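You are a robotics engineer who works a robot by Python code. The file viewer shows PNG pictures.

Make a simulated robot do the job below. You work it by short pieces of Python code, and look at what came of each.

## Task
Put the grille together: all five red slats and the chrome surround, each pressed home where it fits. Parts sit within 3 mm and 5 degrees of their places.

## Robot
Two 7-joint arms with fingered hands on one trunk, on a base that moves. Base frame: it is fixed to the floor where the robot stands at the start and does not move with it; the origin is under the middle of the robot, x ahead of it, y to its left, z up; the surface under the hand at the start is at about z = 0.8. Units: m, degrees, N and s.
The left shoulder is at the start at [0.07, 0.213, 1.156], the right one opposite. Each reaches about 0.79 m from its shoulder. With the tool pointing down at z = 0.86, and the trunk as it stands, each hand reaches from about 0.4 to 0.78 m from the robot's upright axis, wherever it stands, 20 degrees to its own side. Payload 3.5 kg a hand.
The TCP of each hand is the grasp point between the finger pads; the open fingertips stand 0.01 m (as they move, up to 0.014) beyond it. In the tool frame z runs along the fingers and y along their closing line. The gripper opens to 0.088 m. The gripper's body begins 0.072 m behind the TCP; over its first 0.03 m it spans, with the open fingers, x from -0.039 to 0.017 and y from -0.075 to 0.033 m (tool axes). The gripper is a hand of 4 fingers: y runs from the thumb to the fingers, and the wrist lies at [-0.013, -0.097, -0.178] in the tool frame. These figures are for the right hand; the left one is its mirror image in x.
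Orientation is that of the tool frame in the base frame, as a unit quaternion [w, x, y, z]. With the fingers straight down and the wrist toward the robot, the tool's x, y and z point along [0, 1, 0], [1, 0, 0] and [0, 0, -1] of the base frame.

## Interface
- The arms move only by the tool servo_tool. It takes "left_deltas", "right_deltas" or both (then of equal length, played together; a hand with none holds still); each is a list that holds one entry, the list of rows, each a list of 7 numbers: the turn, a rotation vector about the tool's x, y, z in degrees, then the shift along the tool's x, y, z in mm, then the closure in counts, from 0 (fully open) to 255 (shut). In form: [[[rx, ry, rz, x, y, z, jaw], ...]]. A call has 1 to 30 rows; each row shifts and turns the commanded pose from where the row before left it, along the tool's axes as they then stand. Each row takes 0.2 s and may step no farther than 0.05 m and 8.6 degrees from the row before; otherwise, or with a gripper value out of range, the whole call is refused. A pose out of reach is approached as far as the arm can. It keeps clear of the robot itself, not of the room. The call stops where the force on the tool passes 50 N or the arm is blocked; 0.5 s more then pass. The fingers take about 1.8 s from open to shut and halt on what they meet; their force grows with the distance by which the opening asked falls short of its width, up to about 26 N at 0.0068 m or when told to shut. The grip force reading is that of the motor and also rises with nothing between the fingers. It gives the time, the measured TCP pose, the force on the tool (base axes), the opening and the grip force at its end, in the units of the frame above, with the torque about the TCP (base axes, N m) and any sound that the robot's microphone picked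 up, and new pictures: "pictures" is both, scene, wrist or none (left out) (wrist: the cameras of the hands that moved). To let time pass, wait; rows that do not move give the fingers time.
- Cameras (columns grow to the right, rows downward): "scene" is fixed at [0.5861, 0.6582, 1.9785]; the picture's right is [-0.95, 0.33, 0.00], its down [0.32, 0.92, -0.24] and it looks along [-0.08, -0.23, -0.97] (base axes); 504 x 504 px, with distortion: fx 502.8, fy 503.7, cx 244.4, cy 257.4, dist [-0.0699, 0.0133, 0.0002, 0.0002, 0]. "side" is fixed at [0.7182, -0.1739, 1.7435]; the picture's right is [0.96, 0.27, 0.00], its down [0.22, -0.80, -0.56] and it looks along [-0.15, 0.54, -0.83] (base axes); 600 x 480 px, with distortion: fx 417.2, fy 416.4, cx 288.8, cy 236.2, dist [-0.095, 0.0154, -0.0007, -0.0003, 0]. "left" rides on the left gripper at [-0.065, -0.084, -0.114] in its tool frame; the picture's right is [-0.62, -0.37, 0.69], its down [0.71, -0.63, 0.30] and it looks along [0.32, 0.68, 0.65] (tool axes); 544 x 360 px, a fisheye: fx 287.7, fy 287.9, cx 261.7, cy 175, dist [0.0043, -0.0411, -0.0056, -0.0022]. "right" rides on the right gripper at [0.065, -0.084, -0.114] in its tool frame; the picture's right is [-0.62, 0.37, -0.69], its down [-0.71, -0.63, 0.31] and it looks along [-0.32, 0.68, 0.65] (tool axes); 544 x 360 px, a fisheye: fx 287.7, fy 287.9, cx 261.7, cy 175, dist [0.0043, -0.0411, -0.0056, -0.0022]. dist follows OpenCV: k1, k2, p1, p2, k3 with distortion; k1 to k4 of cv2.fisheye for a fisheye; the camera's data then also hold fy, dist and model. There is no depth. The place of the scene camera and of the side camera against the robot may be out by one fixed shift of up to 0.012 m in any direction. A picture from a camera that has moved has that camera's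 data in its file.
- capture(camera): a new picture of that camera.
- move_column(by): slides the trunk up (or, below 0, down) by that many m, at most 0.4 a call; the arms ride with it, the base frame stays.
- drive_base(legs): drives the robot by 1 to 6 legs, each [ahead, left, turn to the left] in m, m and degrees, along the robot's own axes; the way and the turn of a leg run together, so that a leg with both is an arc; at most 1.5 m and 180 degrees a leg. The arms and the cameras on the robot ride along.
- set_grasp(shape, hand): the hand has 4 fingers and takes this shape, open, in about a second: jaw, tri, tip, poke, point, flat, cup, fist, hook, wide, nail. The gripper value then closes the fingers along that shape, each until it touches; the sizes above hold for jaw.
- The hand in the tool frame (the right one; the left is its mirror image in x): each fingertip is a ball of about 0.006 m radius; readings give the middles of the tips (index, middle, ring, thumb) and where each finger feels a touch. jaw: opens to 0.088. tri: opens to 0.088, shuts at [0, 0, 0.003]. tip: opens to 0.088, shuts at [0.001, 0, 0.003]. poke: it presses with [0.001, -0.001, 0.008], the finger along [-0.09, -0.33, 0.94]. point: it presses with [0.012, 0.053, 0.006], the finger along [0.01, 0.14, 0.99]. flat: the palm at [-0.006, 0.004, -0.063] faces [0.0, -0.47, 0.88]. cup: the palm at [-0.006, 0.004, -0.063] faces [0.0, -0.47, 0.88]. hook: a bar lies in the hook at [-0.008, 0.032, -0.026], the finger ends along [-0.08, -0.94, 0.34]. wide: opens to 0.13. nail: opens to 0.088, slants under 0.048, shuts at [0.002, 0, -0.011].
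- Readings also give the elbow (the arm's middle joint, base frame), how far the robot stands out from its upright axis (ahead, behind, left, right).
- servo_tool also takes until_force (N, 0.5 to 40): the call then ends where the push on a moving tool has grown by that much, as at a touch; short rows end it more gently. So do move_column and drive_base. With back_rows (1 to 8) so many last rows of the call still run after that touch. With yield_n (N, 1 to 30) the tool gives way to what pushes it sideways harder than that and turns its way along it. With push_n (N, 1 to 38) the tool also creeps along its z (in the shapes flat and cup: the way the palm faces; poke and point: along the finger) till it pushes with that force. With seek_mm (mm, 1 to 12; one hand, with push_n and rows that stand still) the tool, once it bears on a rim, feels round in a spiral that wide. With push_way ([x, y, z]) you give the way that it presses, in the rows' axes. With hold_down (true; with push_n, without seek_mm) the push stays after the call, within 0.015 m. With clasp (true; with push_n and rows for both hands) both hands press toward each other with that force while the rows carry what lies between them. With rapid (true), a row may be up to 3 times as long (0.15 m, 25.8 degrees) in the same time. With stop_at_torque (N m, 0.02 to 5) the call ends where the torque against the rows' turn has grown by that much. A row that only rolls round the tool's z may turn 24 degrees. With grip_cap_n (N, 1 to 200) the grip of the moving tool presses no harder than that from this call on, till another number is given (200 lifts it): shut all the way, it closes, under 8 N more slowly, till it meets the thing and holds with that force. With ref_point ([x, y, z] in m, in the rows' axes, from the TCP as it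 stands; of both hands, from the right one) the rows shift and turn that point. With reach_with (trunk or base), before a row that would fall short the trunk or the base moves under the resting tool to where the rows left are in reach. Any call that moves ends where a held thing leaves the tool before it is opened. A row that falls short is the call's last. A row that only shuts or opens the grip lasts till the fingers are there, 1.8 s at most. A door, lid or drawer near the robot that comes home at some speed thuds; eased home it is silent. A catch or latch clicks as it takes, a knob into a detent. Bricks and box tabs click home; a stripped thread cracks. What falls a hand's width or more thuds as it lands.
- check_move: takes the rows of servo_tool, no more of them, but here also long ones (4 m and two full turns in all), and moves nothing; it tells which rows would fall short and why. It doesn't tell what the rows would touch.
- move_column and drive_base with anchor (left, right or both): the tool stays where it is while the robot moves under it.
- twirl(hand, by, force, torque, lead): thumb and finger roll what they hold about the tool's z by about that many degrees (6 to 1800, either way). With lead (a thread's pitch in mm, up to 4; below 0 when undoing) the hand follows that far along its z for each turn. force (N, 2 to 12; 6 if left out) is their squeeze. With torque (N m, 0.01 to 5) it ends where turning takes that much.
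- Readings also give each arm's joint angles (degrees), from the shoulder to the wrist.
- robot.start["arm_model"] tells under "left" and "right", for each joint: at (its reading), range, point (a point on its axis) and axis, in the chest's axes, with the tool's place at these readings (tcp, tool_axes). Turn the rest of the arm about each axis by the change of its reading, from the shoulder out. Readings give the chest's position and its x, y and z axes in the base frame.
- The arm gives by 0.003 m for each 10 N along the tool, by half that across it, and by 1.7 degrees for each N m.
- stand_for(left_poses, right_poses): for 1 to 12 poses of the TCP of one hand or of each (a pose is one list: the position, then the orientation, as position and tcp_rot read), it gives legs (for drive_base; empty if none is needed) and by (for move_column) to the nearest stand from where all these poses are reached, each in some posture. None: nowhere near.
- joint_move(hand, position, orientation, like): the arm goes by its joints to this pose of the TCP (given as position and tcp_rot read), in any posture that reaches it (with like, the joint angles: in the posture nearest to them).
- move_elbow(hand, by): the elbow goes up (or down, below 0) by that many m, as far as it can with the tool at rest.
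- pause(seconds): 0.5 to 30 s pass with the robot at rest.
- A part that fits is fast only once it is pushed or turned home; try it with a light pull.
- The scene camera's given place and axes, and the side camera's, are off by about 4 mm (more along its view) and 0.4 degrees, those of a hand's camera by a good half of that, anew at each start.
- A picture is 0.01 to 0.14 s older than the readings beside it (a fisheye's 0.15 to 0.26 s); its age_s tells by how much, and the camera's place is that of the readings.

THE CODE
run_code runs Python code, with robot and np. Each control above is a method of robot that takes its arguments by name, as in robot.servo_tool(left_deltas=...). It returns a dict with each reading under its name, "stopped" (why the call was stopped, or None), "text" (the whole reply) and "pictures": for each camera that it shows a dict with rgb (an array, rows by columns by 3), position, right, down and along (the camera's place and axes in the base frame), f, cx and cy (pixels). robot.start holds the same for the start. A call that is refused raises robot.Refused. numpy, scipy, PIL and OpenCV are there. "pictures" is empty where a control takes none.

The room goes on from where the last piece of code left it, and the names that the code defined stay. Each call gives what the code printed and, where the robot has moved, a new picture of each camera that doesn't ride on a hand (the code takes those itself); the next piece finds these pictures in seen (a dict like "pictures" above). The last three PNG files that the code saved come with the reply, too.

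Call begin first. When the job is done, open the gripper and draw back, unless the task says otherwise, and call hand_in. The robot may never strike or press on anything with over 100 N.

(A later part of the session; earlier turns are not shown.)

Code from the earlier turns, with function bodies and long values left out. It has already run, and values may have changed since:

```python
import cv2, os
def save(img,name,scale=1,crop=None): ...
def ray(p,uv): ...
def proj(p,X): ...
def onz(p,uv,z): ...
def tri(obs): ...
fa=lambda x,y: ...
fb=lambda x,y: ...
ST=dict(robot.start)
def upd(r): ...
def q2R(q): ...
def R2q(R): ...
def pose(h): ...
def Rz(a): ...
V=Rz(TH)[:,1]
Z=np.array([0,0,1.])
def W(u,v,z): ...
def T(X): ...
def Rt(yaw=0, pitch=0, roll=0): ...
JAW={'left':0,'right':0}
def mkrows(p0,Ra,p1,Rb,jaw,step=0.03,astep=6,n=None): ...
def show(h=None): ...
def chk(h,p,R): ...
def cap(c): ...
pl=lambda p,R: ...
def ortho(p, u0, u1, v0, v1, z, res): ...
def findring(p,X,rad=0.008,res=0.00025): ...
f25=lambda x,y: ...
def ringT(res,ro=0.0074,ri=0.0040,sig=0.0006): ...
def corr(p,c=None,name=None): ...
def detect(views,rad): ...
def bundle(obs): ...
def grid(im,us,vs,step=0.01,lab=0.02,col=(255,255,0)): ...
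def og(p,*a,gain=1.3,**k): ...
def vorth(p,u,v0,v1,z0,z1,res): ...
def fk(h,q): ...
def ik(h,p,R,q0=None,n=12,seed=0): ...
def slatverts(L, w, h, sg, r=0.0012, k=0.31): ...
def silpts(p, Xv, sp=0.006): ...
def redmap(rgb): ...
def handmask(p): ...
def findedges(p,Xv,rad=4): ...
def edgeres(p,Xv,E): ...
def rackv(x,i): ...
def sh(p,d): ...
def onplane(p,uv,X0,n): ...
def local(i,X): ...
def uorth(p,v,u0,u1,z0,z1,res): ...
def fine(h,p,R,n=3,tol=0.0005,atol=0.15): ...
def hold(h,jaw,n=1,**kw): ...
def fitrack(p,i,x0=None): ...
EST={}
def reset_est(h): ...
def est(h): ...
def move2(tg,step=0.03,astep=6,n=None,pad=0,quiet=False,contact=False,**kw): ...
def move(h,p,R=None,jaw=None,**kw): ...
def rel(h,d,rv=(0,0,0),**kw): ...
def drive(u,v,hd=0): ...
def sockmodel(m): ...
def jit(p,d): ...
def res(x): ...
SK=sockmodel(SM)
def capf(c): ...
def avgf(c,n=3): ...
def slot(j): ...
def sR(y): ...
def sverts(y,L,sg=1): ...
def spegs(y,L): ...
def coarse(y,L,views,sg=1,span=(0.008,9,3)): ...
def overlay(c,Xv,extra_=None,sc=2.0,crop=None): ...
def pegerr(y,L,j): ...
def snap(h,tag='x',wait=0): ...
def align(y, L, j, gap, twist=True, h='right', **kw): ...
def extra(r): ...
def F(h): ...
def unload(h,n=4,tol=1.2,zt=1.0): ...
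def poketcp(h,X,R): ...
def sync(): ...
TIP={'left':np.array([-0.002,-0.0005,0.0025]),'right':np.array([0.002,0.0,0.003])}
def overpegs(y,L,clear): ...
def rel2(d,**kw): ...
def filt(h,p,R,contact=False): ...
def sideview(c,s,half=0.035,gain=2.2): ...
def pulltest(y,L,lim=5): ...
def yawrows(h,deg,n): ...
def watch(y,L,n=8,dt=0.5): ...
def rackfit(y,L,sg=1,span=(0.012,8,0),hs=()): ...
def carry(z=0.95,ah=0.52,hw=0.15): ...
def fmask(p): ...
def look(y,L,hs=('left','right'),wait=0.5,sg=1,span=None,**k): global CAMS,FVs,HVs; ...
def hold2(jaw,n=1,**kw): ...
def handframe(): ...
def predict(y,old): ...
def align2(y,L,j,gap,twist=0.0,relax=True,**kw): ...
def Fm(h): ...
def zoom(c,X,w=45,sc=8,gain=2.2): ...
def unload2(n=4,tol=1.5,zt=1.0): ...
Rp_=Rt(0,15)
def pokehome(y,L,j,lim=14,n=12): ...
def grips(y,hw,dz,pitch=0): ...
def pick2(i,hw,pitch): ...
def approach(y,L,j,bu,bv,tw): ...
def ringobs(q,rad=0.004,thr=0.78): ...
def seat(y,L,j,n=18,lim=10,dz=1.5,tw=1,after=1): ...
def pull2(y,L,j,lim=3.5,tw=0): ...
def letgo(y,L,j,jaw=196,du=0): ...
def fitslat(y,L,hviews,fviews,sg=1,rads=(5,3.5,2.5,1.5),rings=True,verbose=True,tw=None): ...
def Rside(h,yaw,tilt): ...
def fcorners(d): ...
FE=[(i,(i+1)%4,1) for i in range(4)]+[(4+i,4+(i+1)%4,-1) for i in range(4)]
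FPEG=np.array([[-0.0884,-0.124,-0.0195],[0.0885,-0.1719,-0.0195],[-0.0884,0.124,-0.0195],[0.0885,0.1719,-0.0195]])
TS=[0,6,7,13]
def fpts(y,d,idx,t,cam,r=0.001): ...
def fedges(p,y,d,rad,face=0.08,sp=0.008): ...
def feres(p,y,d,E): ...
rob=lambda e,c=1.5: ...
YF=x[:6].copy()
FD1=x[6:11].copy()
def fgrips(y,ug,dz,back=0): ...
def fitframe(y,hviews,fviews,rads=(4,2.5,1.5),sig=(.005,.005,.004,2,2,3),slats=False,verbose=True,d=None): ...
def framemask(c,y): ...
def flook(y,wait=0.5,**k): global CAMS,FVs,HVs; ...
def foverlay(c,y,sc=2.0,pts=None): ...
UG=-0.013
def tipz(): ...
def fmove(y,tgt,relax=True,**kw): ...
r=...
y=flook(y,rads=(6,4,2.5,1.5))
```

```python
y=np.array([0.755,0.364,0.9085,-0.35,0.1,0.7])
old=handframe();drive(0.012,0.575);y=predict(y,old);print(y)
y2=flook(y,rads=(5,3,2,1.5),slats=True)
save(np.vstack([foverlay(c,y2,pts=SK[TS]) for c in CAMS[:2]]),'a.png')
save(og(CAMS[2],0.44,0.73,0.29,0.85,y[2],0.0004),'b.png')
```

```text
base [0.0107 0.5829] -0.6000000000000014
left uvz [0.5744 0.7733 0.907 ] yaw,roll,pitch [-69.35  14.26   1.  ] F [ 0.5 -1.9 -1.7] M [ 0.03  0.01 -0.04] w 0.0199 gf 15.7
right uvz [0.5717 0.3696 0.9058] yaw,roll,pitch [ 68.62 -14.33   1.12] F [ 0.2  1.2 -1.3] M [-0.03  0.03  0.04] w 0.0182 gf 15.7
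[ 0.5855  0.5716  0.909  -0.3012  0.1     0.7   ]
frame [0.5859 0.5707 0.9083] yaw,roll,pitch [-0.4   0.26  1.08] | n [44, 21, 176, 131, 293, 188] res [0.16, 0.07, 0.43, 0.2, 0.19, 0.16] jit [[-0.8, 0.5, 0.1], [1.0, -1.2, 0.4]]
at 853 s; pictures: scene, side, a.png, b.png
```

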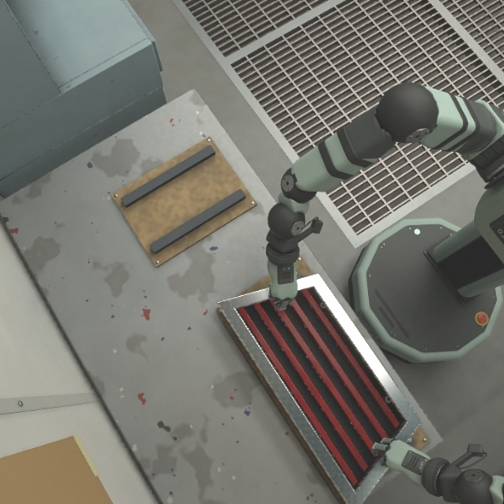

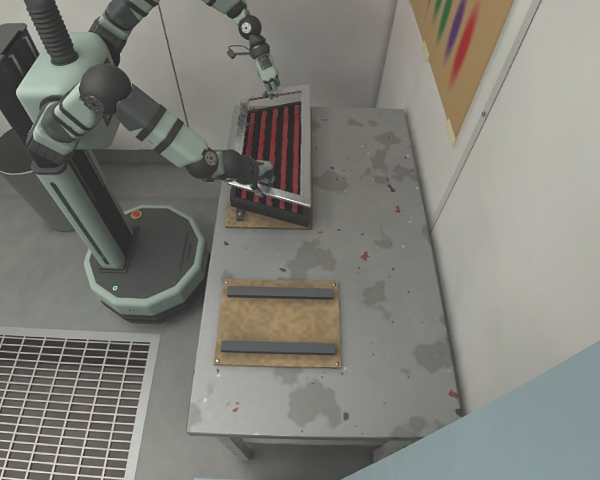

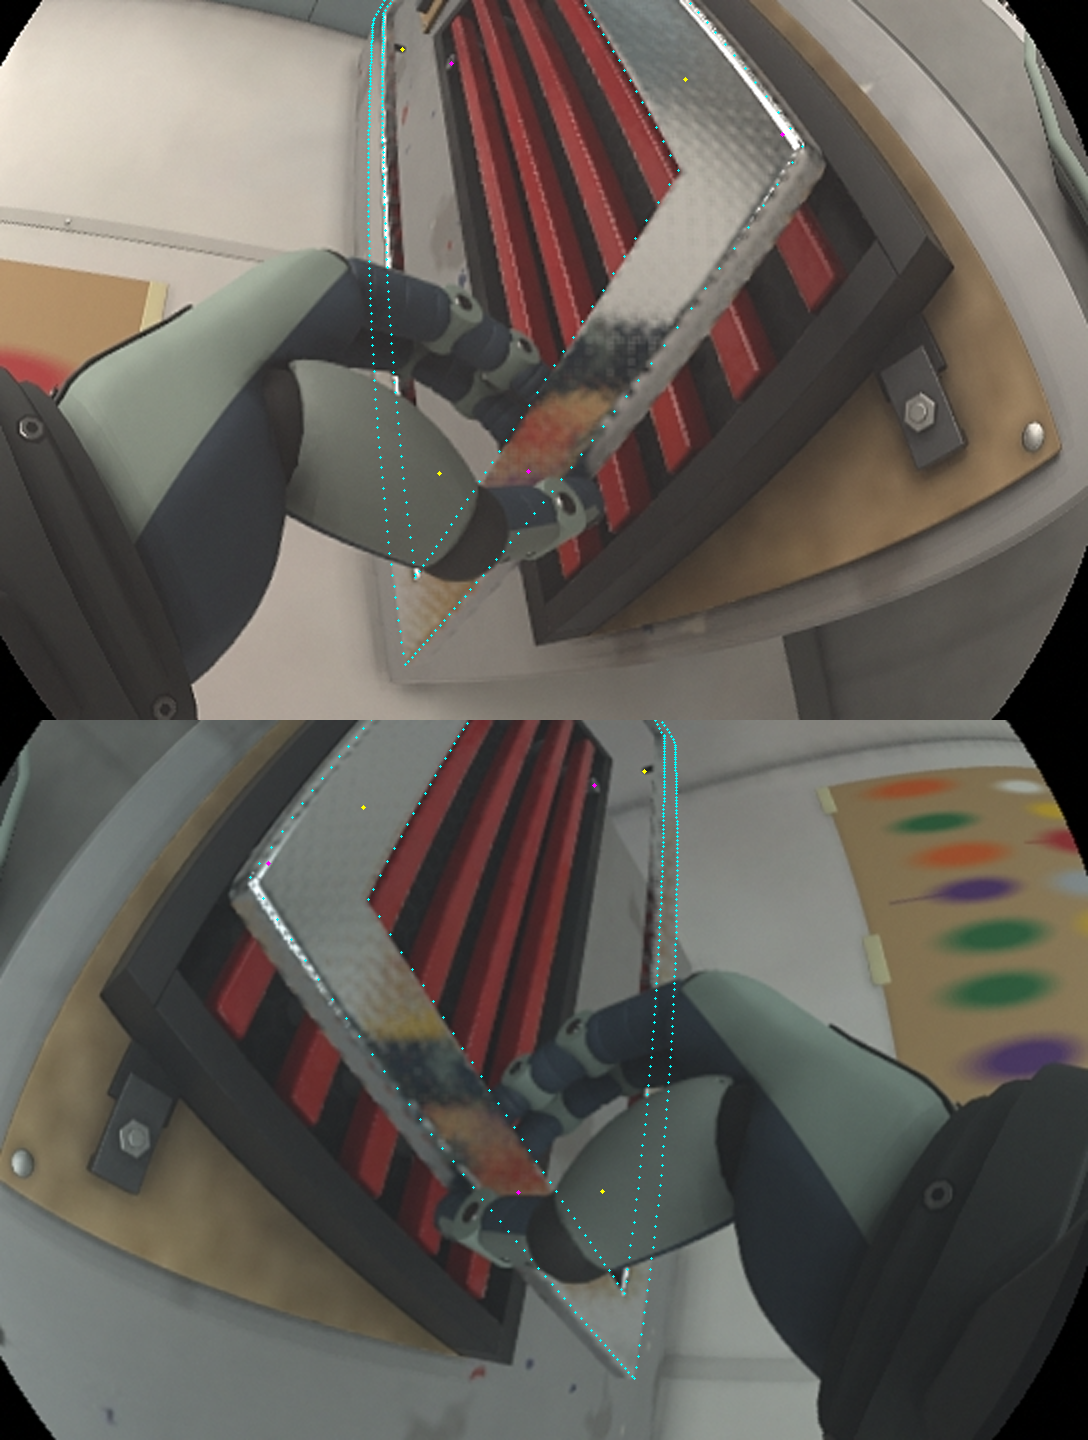

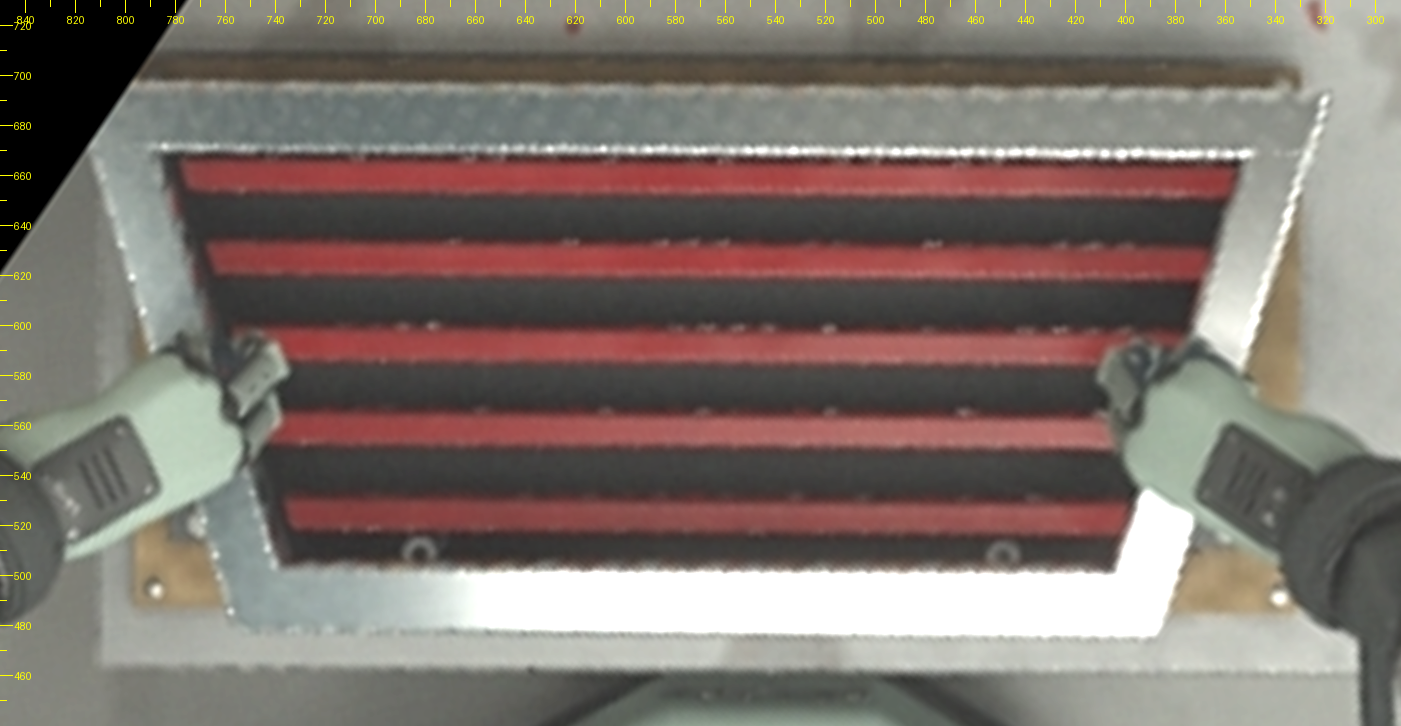

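```python
FT=np.array([0.5828,0.5702,0.8524,-0.38,-0.08,0.0])
def fpegerr(y): 
    e=T(FPEG@sR(y).T+W(*y[:3]))-T(FPEG@sR(FT).T+W(*FT[:3]));print('   pegs off their seat (mm) nearR,farR,nearL,farL:',(e*1000).round(1).tolist())
y=y2;fpegerr(y)
for z in (0.880,0.869):
    y,r=fmove(y,np.r_[FT[:2],z,FT[3:]],step=0.005,until_force=5)
    y=flook(y,rads=(4,3,2,1.5),slats=True);fpegerr(y)
    if r['stopped']: break
save(np.vstack([foverlay(c,y,pts=SK[TS]) for c in CAMS[:2]]),'a.png')
im,us,vs=ortho(CAMS[2],0.44,0.73,0.29,0.85,y[2],0.0004);im=grid(im,us,vs)
C=T(fcorners(FD1)@sR(FT).T+W(*FT[:3]))
for a,b,s in FE:
    for t in np.arange(0,1.001,0.1):
        q=C[a]+(C[b]-C[a])*t;cv2.circle(im,(int(round((vs[0]-q[1])/0.0004)),int(round((us[0]-q[0])/0.0004))),2,(0,255,0),-1)
save(im,'b.png')
```

```text
pegs off their seat (mm) nearR,farR,nearL,farL: [[2.7, 0.7, 56.8], [2.7, 0.6, 53.2], [2.8, 0.7, 58.3], [2.8, 0.6, 55.2]]
   F right [-0.2 -0.1 -0.9] left [ 0.3 -0.2 -0.8] w 0.0181 0.0199
frame [0.5838 0.5706 0.88  ] yaw,roll,pitch [-0.43  0.16  0.2 ] | n [43, 23, 181, 130, 195, 137] res [0.12, 0.08, 0.41, 0.33, 0.17, 0.14] jit [[-0.2, 0.1, -0.0], [-1.1, 0.2, 0.0]]
   pegs off their seat (mm) nearR,farR,nearL,farL: [[0.8, 0.5, 27.3], [0.8, 0.4, 26.5], [1.0, 0.5, 28.4], [1.1, 0.4, 28.0]]
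   F right [-0.2 -0.4 -0.9] left [-0.1  0.4 -0.8] w 0.0189 0.0199
frame [0.5835 0.571  0.8691] yaw,roll,pitch [-0.23 -0.2  -0.55] | n [42, 21, 181, 128, 173, 112] res [0.11, 0.1, 0.4, 0.21, 0.19, 0.13] jit [[-0.9, -0.6, 0.6], [-1.7, 0.5, 0.9]]
   pegs off their seat (mm) nearR,farR,nearL,farL: [[1.2, 0.5, 16.1], [1.3, 1.0, 17.9], [0.5, 0.5, 15.6], [0.4, 1.0, 17.2]]
at 858 s; pictures: scene, side, a.png, b.png
```

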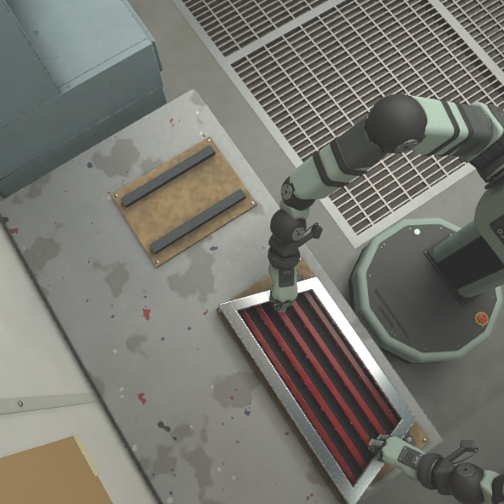

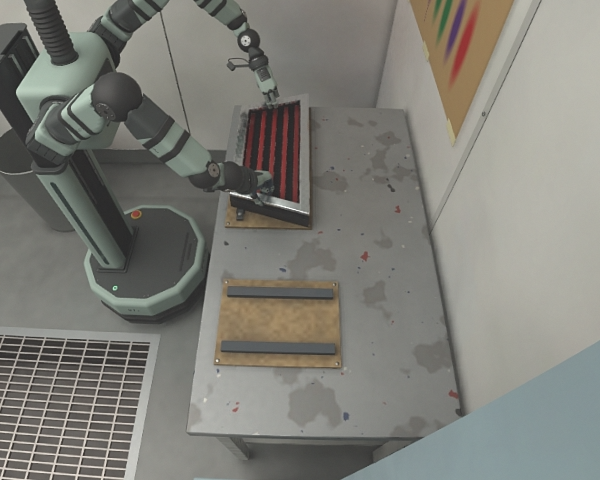

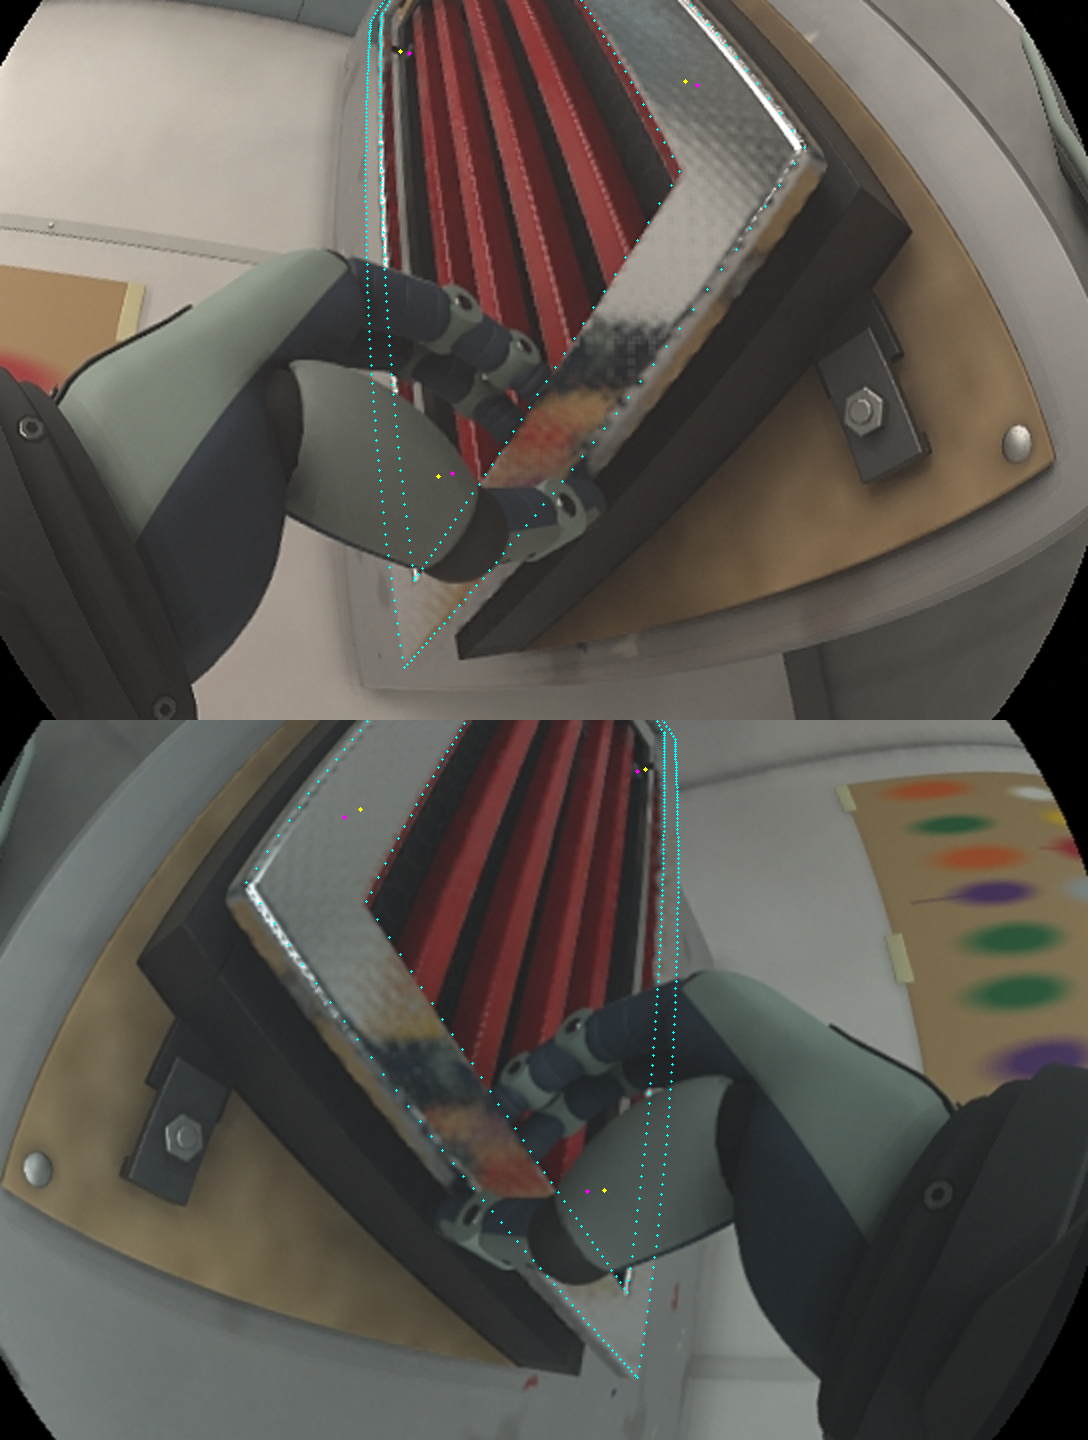

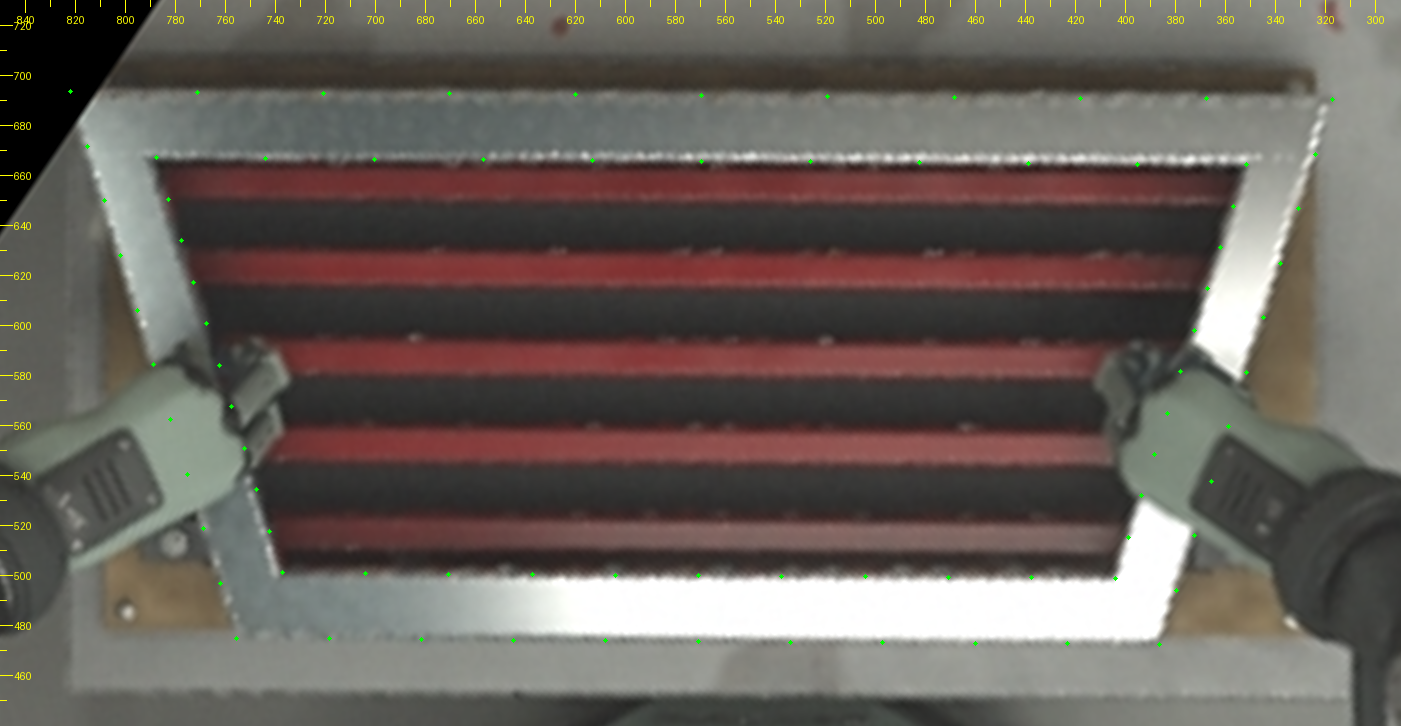

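```python
y,r=fmove(y,np.r_[FT[:2],0.866,FT[3:]],step=0.003)
for i in range(12):
    fs_={h:Fm(h) for h in('left','right')};fv=(fs_['left'][1]+fs_['right'][1])/2
    d={h:(np.clip(f[0]*0.12,-.5,.5),np.clip(fv*0.12+(f[1]-fv)*0.08,-.5,.5),-1.5 if f[2]<7.5 else 0) for h,f in fs_.items()}
    if all(v[2]==0 for v in d.values()): break
    r=rel2(d,pad=3,contact=True,quiet=True)
    y=flook(y,wait=0,rads=(3,2,1.5),slats=True,verbose=False)
    print('R',Fm('right').round(1),'L',Fm('left').round(1),'z',pose('right')[0][2],pose('left')[0][2],y[:3].round(4),y[3:].round(2),'w',ST['right_grip_width'],ST['left_grip_width'])
    if r['stopped'] or 'snap' in r['text']: break
fpegerr(y);tipz()
save(np.vstack([foverlay(c,y,pts=SK[TS]) for c in CAMS[:2]]),'a.png')
```

```text
F right [ 0.2 -0.8 -0.8] left [-0.4  1.1 -0.8] w 0.0182 0.0199
R [ 0.1 -0.1 -1.1] L [-1.3  1.  -0.3] z 0.8628 0.8621 [0.5826 0.5699 0.8645] [-0.56 -0.25 -0.12] w 0.0182 0.0199
R [ 1.9 -0.5  0.5] L [-1.4 -0.3  0.7] z 0.8617 0.862 [0.5832 0.5698 0.8634] [-0.42 -0.16 -0.  ] w 0.0184 0.0199
R [2.6 0.2 1.5] L [ 1.2 -1.   1.6] z 0.8609 0.8603 [0.583  0.57   0.8628] [-0.42 -0.11 -0.21] w 0.0184 0.0201
R [2.1 0.9 3. ] L [ 0.5 -1.5  2.5] z 0.8596 0.8592 [0.583  0.5697 0.8621] [-0.4  -0.05 -0.26] w 0.0185 0.0202
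R [1.9 1.1 3.5] L [ 0.7 -2.   3.1] z 0.859 0.8589 [0.583  0.5698 0.861 ] [-0.41 -0.08 -0.6 ] w 0.0185 0.0203
R [1.6 0.8 5. ] L [-0.1 -1.4  4. ] z 0.8574 0.8573 [0.5831 0.57   0.8601] [-0.42 -0.02 -0.2 ] w 0.0185 0.0203
R [ 0.9 -0.7  6.1] L [0.9 0.  5.8] z 0.8562 0.8577 [0.5831 0.5698 0.8597] [-0.42 -0.05 -0.22] w 0.0187 0.0198
R [0.9 0.6 6.8] L [0.6 0.3 7.8] z 0.8564 0.8561 [0.5831 0.5699 0.859 ] [-0.42 -0.12 -0.29] w 0.0198 0.0195
R [-0.5  0.8  8.9] L [0.9 0.3 8. ] z 0.8553 0.856 [0.5831 0.57   0.8587] [-0.44 -0.05 -0.34] w 0.0198 0.0195
   pegs off their seat (mm) nearR,farR,nearL,farL: [[0.3, -0.1, 5.8], [0.2, -0.3, 6.8], [0.5, -0.1, 5.9], [0.6, -0.3, 6.9]]
right [[0.5699, 0.384, 0.8505], [0.582, 0.3786, 0.8545], [0.5635, 0.3511, 0.8525]] touch [[0.0068, 0.0122, 0.0036], [-0.0085, 0.012, 0.0029], None, [0.0008, -0.0148, 0.0023]]
left [[0.5711, 0.7528, 0.8509], [0.5837, 0.7571, 0.8557], [0.5655, 0.7863, 0.854]] touch [[-0.0078, 0.0118, 0.0042], [0.0076, 0.0132, 0.0029], None, [0.0, -0.0148, 0.0021]]
at 868 s; pictures: scene, side, a.png
```

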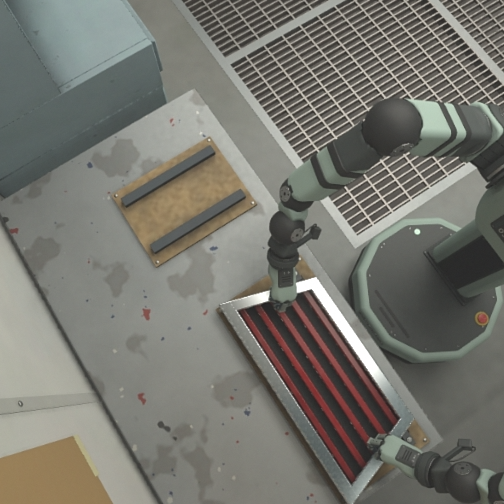

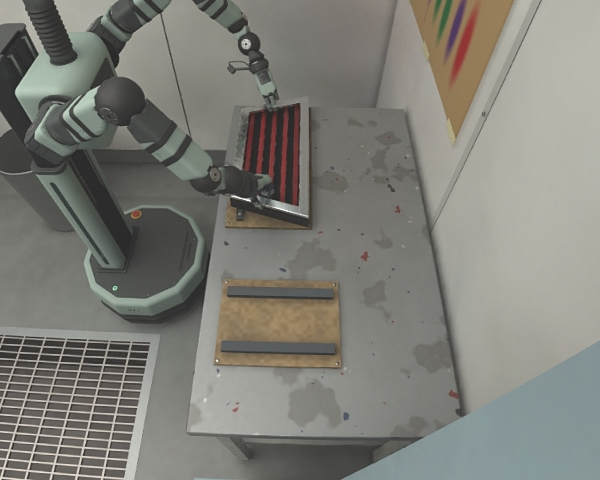

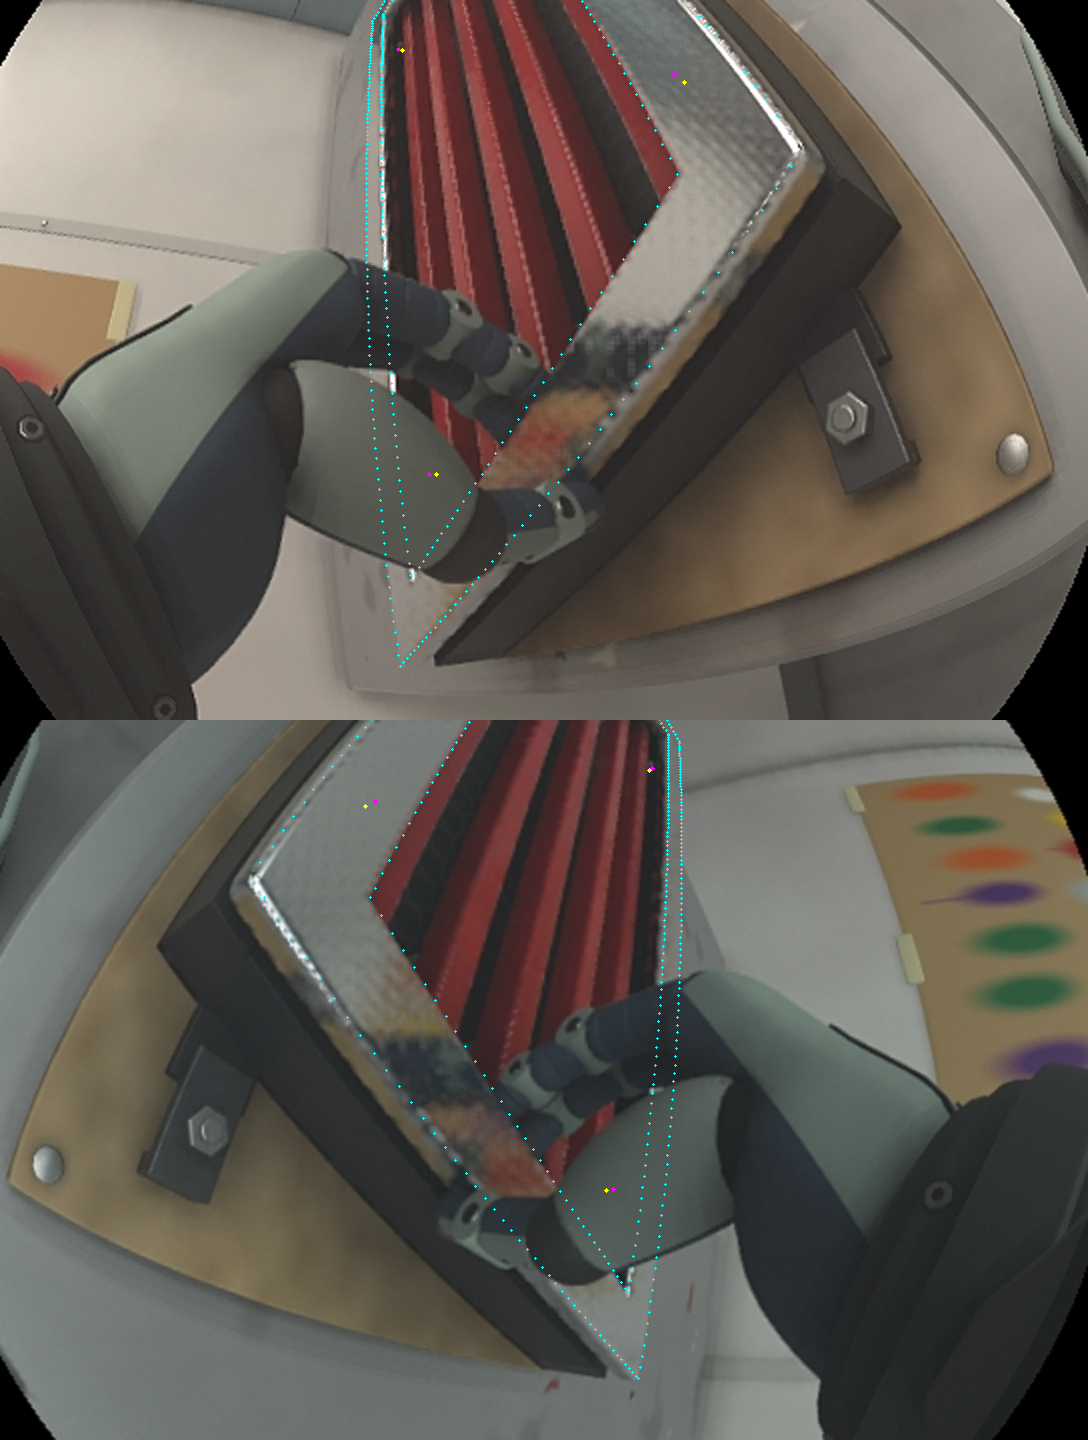

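```python
unload2(zt=0.5)
hold2(140,n=2)
rel2({'left':(0,0,15),'right':(0,0,15)},step=0.004,contact=True,until_force=5,quiet=True)
rel2({'left':(0,0,50),'right':(0,0,50)},step=0.015,quiet=True)
r=upd(robot.move_column(by=0.05));upd(robot.pause(seconds=0.5));reset_est('left');reset_est('right')
move2({'right':(W(0.56,0.37,0.92),Rt(0,15)),'left':(W(0.56,0.77,0.92),Rt(0,15))},until_force=6)
for h in('left','right'): upd(robot.set_grasp(shape='poke',hand=h));JAW[h]=0
y=flook(y,wait=1,slats=True);fpegerr(y);sync();print({h:T(est(h)[0]) for h in EST})
save(np.vstack([foverlay(c,y,pts=SK[TS]) for c in CAMS[:2]]),'a.png')
```

```text
left uvz [0.5713 0.77   0.8576] yaw,roll,pitch [-69.34  14.79   1.65] F [-1.6  1.   0.3] M [ 0.01  0.02 -0.09] w 0.0189 gf 16.4
right uvz [0.5692 0.3687 0.8564] yaw,roll,pitch [ 68.77 -15.03   0.8 ] F [ 0.9  0.5 -0.9] M [-0.01 -0.02  0.05] w 0.0195 gf 16.0
left uvz [0.572  0.7709 0.8567] yaw,roll,pitch [-69.32  14.75   1.77] F [ 1.1 -0.9  0.6] M [-0.   -0.01 -0.02] w 0.0399 gf 0.0
right uvz [0.5683 0.3687 0.8549] yaw,roll,pitch [ 68.55 -15.03   0.71] F [ 0.2 -0.4  0.2] M [ 0.01  0.01 -0.01] w 0.04 gf 0.1
right uvz [0.5583 0.3699 0.921 ] yaw,roll,pitch [ 0.17  0.29 15.2 ] F [ 0.2  0.7 -0.2] M [ 0.   -0.02  0.  ] w 0.04 gf 0.0
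left uvz [0.5604 0.7708 0.9204] yaw,roll,pitch [ 0.05  0.05 15.24] F [-0.2 -0.3  0. ] M [ 0.02 -0.04  0.  ] w 0.0399 gf 0.1
frame [0.5832 0.5697 0.8591] yaw,roll,pitch [-0.42  0.18 -0.37] | n [25, 29, 178, 161, 174, 150] res [0.16, 0.16, 0.4, 0.19, 0.3, 0.31] jit [[0.2, -0.2, -1.1], [0.1, -0.3, 0.3]]
   pegs off their seat (mm) nearR,farR,nearL,farL: [[0.4, -0.3, 5.6], [0.4, -0.5, 6.5], [0.6, -0.3, 6.7], [0.6, -0.5, 8.1]]
{'left': array([0.5606, 0.7706, 0.9193]), 'right': array([0.5584, 0.369 , 0.9213])}
at 885 s; pictures: scene, side, a.png
```

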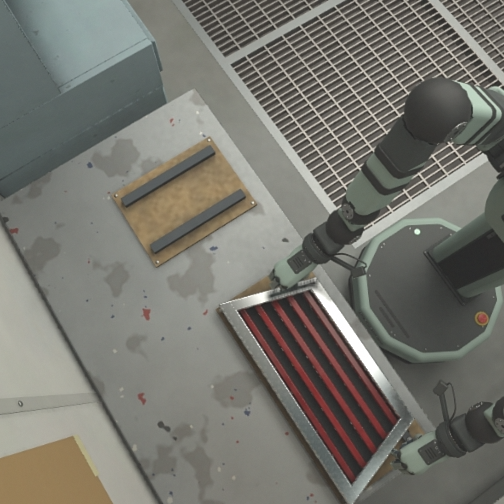

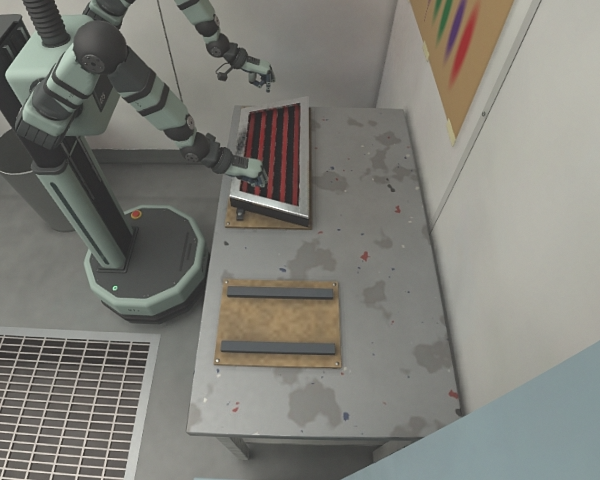

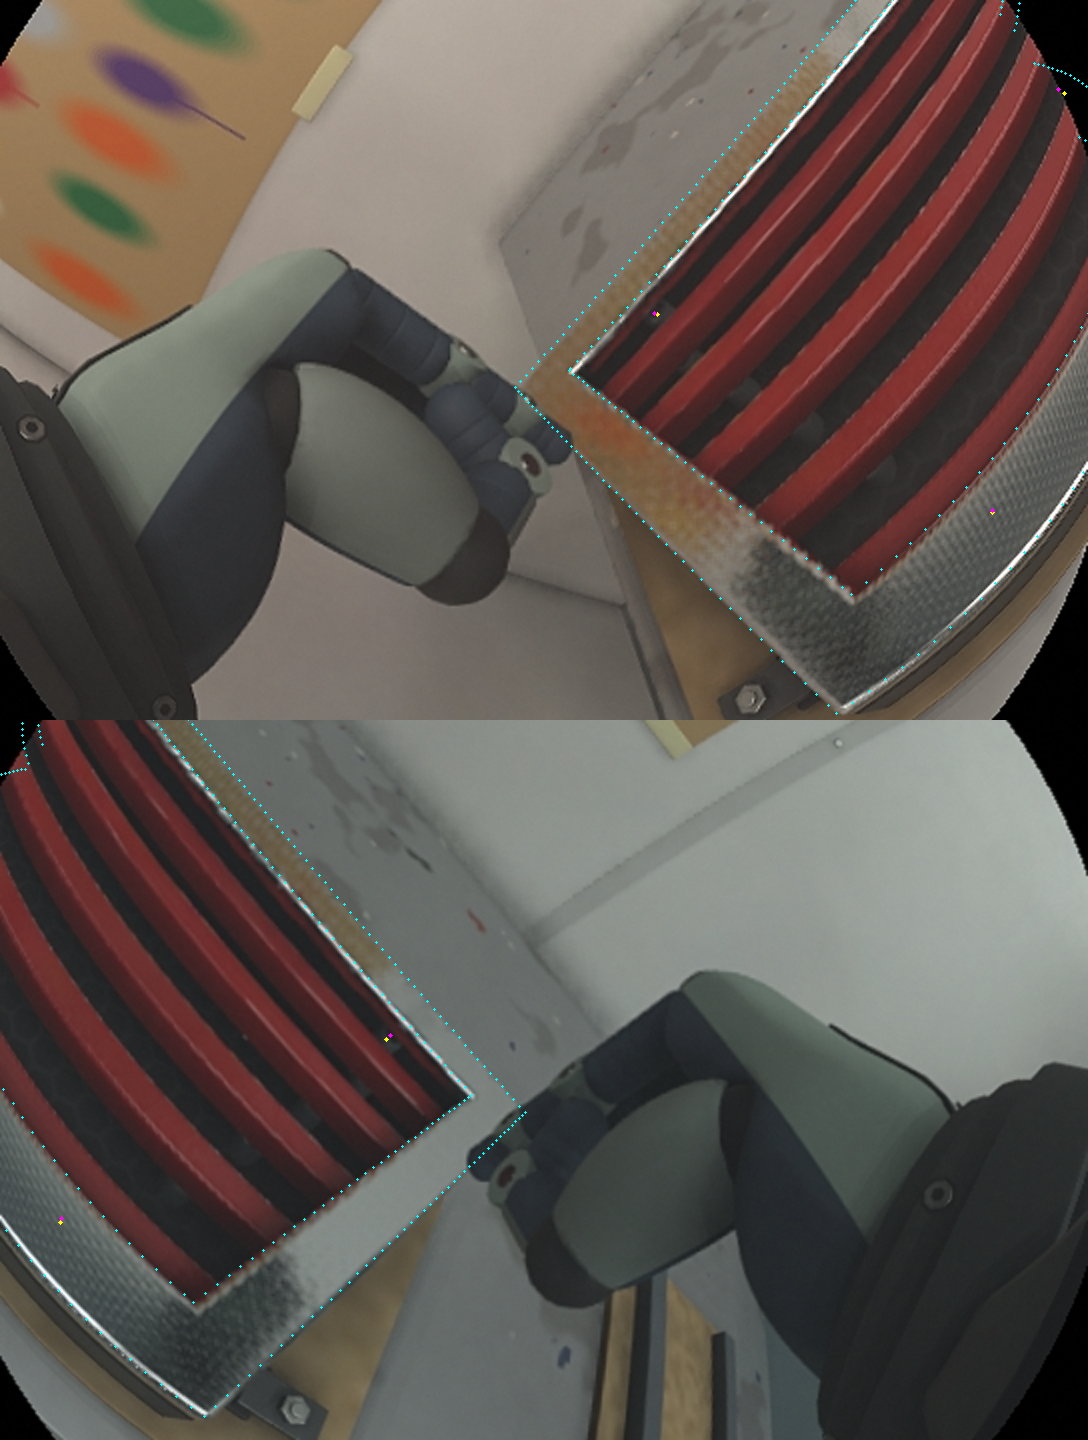

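```python
def tippos(h): p,R=pose(h);return T(p+R@np.array(ST[h+'_fingertips'][0]))
def fpress(y,pair,zstop=None,lim=12,n=14):
    loc={'near':(-0.094,0.124),'far':(0.094,0.1719)}[pair]
    pts={h:W(*y[:3])+sR(y)@np.array([loc[0],s*loc[1],0]) for h,s in(('right',-1),('left',1))}
    tg=lambda c:{h:(X+Z*(0.006+c)-Rp_@TIP[h],Rp_) for h,X in pts.items()}
    move2(tg(0.018),step=0.02,quiet=True,until_force=6)
    move2(tg(0.001),step=0.005,pad=3,until_force=5,quiet=True)
    sn=0
    for i in range(n):
        d={h:(np.clip(Fm(h)[0]*0.08,-.4,.4),np.clip(Fm(h)[1]*0.08,-.4,.4),-1.6 if Fm(h)[2]<lim and (zstop is None or tippos(h)[2]-0.005>zstop) else 0) for h in('left','right')}
        if all(v[2]==0 for v in d.values()): break
        r=rel2(d,pad=3,contact=True,quiet=True)
        print(pair,'R',Fm('right').round(1),'L',Fm('left').round(1),'tips',tippos('right').round(4),tippos('left').round(4))
        if r['stopped']: break
        sn+='snap' in r['text']
    rel2({'left':(0,0,26),'right':(0,0,26)},step=0.006,contact=True,quiet=True)
    return sn
def fcheck(y):
    move2({'right':(W(0.56,0.37,0.92),Rt(0,15)),'left':(W(0.56,0.77,0.92),Rt(0,15))},until_force=6,quiet=True)
    y=flook(y,slats=True);fpegerr(y);sync();return y
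fpress(y,'far',zstop=0.8555)
y=fcheck(y+[0,0,-0.002,0,0,1.2])
fpress(y,'near')
y=fcheck(y+[0,0,-0.003,0,0,-2])
```

```text
far R [-0.  -0.1 -0.1] L [ 0.2 -0.4 -0. ] tips [0.6761 0.3988 0.8652] [0.6804 0.7395 0.8669]
far R [-0.2  0.1  2.9] L [-0.4  0.1  0. ] tips [0.6762 0.3993 0.864 ] [0.6793 0.7401 0.8655]
far R [-1.1  1.2  4.4] L [-0.1  0.5  2.6] tips [0.6783 0.3982 0.864 ] [0.68   0.7411 0.8651]
far R [-1.1  1.1  6.3] L [ 0.3 -0.6  3.2] tips [0.6776 0.3979 0.8628] [0.6806 0.7403 0.8629]
far R [0.2 0.6 4.3] L [0.5 0.6 3.4] tips [0.6763 0.398  0.8597] [0.6814 0.7407 0.862 ]
far R [ 0.4 -0.   4. ] L [0.4 0.7 4.8] tips [0.6764 0.398  0.8599] [0.6815 0.7407 0.8622]
far R [1.7 0.2 3.4] L [0.8 1.1 5. ] tips [0.6775 0.3982 0.8591] [0.682  0.7411 0.8604]
frame [0.5835 0.5699 0.8567] yaw,roll,pitch [-0.35  0.07  1.04] | n [27, 39, 177, 157, 188, 149] res [0.13, 0.05, 0.47, 0.17, 0.3, 0.3] jit [[0.1, -0.1, -0.4], [-1.0, 0.6, -1.3]]
   pegs off their seat (mm) nearR,farR,nearL,farL: [[0.4, -0.3, 5.6], [0.4, -0.2, 2.3], [0.3, -0.3, 6.3], [0.2, -0.2, 3.2]]
near R [-0.   0.   0.7] L [0.2 0.1 2.8] tips [0.4927 0.4456 0.8636] [0.4902 0.6933 0.865 ]
near R [0.2 0.7 2.2] L [-0.4  0.5  5.7] tips [0.4918 0.4449 0.8643] [0.491  0.694  0.8638]
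near R [ 1.6 -0.5  3. ] L [-1.5  0.   5.7] tips [0.4827 0.4461 0.8639] [0.4885 0.6952 0.8622]
near R [-0.9  0.2  1.6] L [-3.4 -0.3  6.9] tips [0.4846 0.4482 0.8612] [0.4902 0.6946 0.8609]
   >> heard: snap
near R [ 0.6 -0.1  3.1] L [-3.5 -0.1  7.3] tips [0.4857 0.4463 0.8616] [0.4903 0.6954 0.8605]
near R [ 0.7 -0.3  5.6] L [-3.6 -0.5  8.4] tips [0.4829 0.4469 0.8602] [0.4896 0.6951 0.859 ]
near R [ 1.  -1.1  9. ] L [-3.4 -1.3 11.8] tips [0.482 0.447 0.86 ] [0.4895 0.695  0.8589]
near R [-0.6 -1.1 11.9] L [-3.6 -0.4 13.8] tips [0.4823 0.4469 0.8599] [0.4903 0.6961 0.8596]
near R [-0.4 -1.2 14. ] L [-3.8 -0.5 14. ] tips [0.4816 0.4467 0.8604] [0.4905 0.6961 0.8597]
frame [0.583  0.5702 0.8539] yaw,roll,pitch [-0.35 -0.   -0.64] | n [29, 31, 178, 161, 168, 146] res [0.2, 0.15, 0.44, 0.19, 0.3, 0.31] jit [[1.1, -1.6, -0.4], [-0.6, -0.5, -0.2]]
   pegs off their seat (mm) nearR,farR,nearL,farL: [[0.5, -0.0, 0.3], [0.5, 0.1, 2.2], [0.4, -0.0, 0.7], [0.4, 0.1, 2.7]]
at 930 s; pictures: scene, side
```

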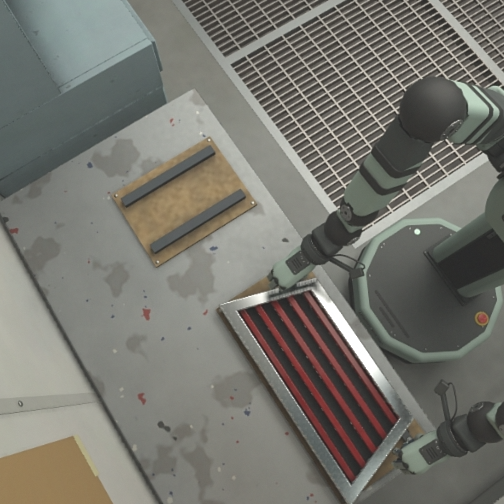

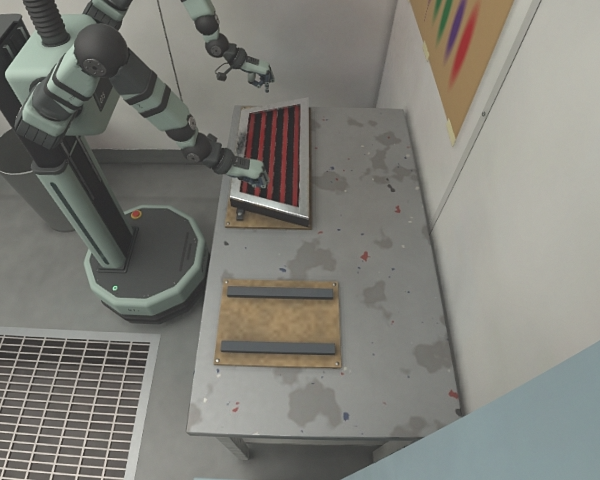

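```python
fpress(y,'far')
y=fcheck(y)
fpress(y,'near')
y=fcheck(y)
save(np.vstack([foverlay(c,y) for c in CAMS[:2]]),'a.png')
```

```text
far R [-0.2 -0.  -0.2] L [0.  0.1 0.6] tips [0.6754 0.3998 0.8614] [0.6786 0.7416 0.8598]
far R [-0.2  0.2  0.5] L [-0.2  0.3  1.6] tips [0.6775 0.3996 0.859 ] [0.68  0.742 0.86 ]
far R [ 0.2 -1.2  2.8] L [-0.2  0.7  4. ] tips [0.6765 0.4    0.8595] [0.6796 0.7424 0.86  ]
far R [-0.5 -0.3  5. ] L [0.7 0.9 5.6] tips [0.6772 0.3989 0.8601] [0.6801 0.7425 0.8595]
far R [-1.4  0.1  7.6] L [2.8 0.4 5.3] tips [0.6781 0.3992 0.8612] [0.6788 0.7428 0.8586]
far R [-1.8  0.4  9. ] L [1.1 0.  9. ] tips [0.6766 0.3993 0.8604] [0.6787 0.7431 0.8586]
far R [-3.9  0.3 12. ] L [ 0.7 -0.3 10.2] tips [0.6778 0.4004 0.8596] [0.6773 0.7422 0.8593]
far R [-5.7  0.6 11.9] L [-3.1 -0.5 14.2] tips [0.6776 0.3992 0.8596] [0.6783 0.7424 0.8594]
far R [-5.9 -0.  13. ] L [-4.4 -0.3 14.2] tips [0.6775 0.3981 0.8601] [0.6788 0.7424 0.8597]
frame [0.5831 0.5701 0.8536] yaw,roll,pitch [-0.35 -0.03 -0.48] | n [28, 29, 179, 162, 184, 149] res [0.13, 0.08, 0.41, 0.23, 0.27, 0.29] jit [[0.9, -1.0, -0.2], [-1.0, -0.4, -0.2]]
   pegs off their seat (mm) nearR,farR,nearL,farL: [[0.5, -0.2, 0.3], [0.6, -0.1, 1.7], [0.4, -0.2, 0.6], [0.4, -0.1, 2.1]]
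near R [0.1 0.3 2.6] L [-0.3  0.7  2.2] tips [0.488  0.4458 0.8594] [0.4885 0.6967 0.8584]
near R [0.4 0.2 4.7] L [-0.5  0.6  5.2] tips [0.4892 0.4461 0.8586] [0.4884 0.6968 0.8582]
near R [-0.7  0.6  8.6] L [-0.6  0.3  9.3] tips [0.4883 0.4475 0.859 ] [0.4883 0.6968 0.858 ]
near R [-0.9  0.2 10.8] L [-1.1  0.9 11.4] tips [0.488  0.4475 0.8605] [0.4884 0.6975 0.8596]
near R [-2.8  0.7 14.5] L [-0.4  1.1 14.1] tips [0.489  0.4462 0.8581] [0.4883 0.6963 0.8579]
frame [0.5831 0.57   0.8537] yaw,roll,pitch [-0.35  0.02 -0.42] | n [28, 31, 179, 157, 169, 149] res [0.11, 0.14, 0.41, 0.2, 0.27, 0.29] jit [[-0.1, -0.6, -0.3], [0.1, -0.4, 0.8]]
   pegs off their seat (mm) nearR,farR,nearL,farL: [[0.5, -0.2, 0.4], [0.5, -0.1, 1.6], [0.4, -0.2, 0.9], [0.3, -0.1, 2.3]]
at 974 s; pictures: scene, side, a.png
```

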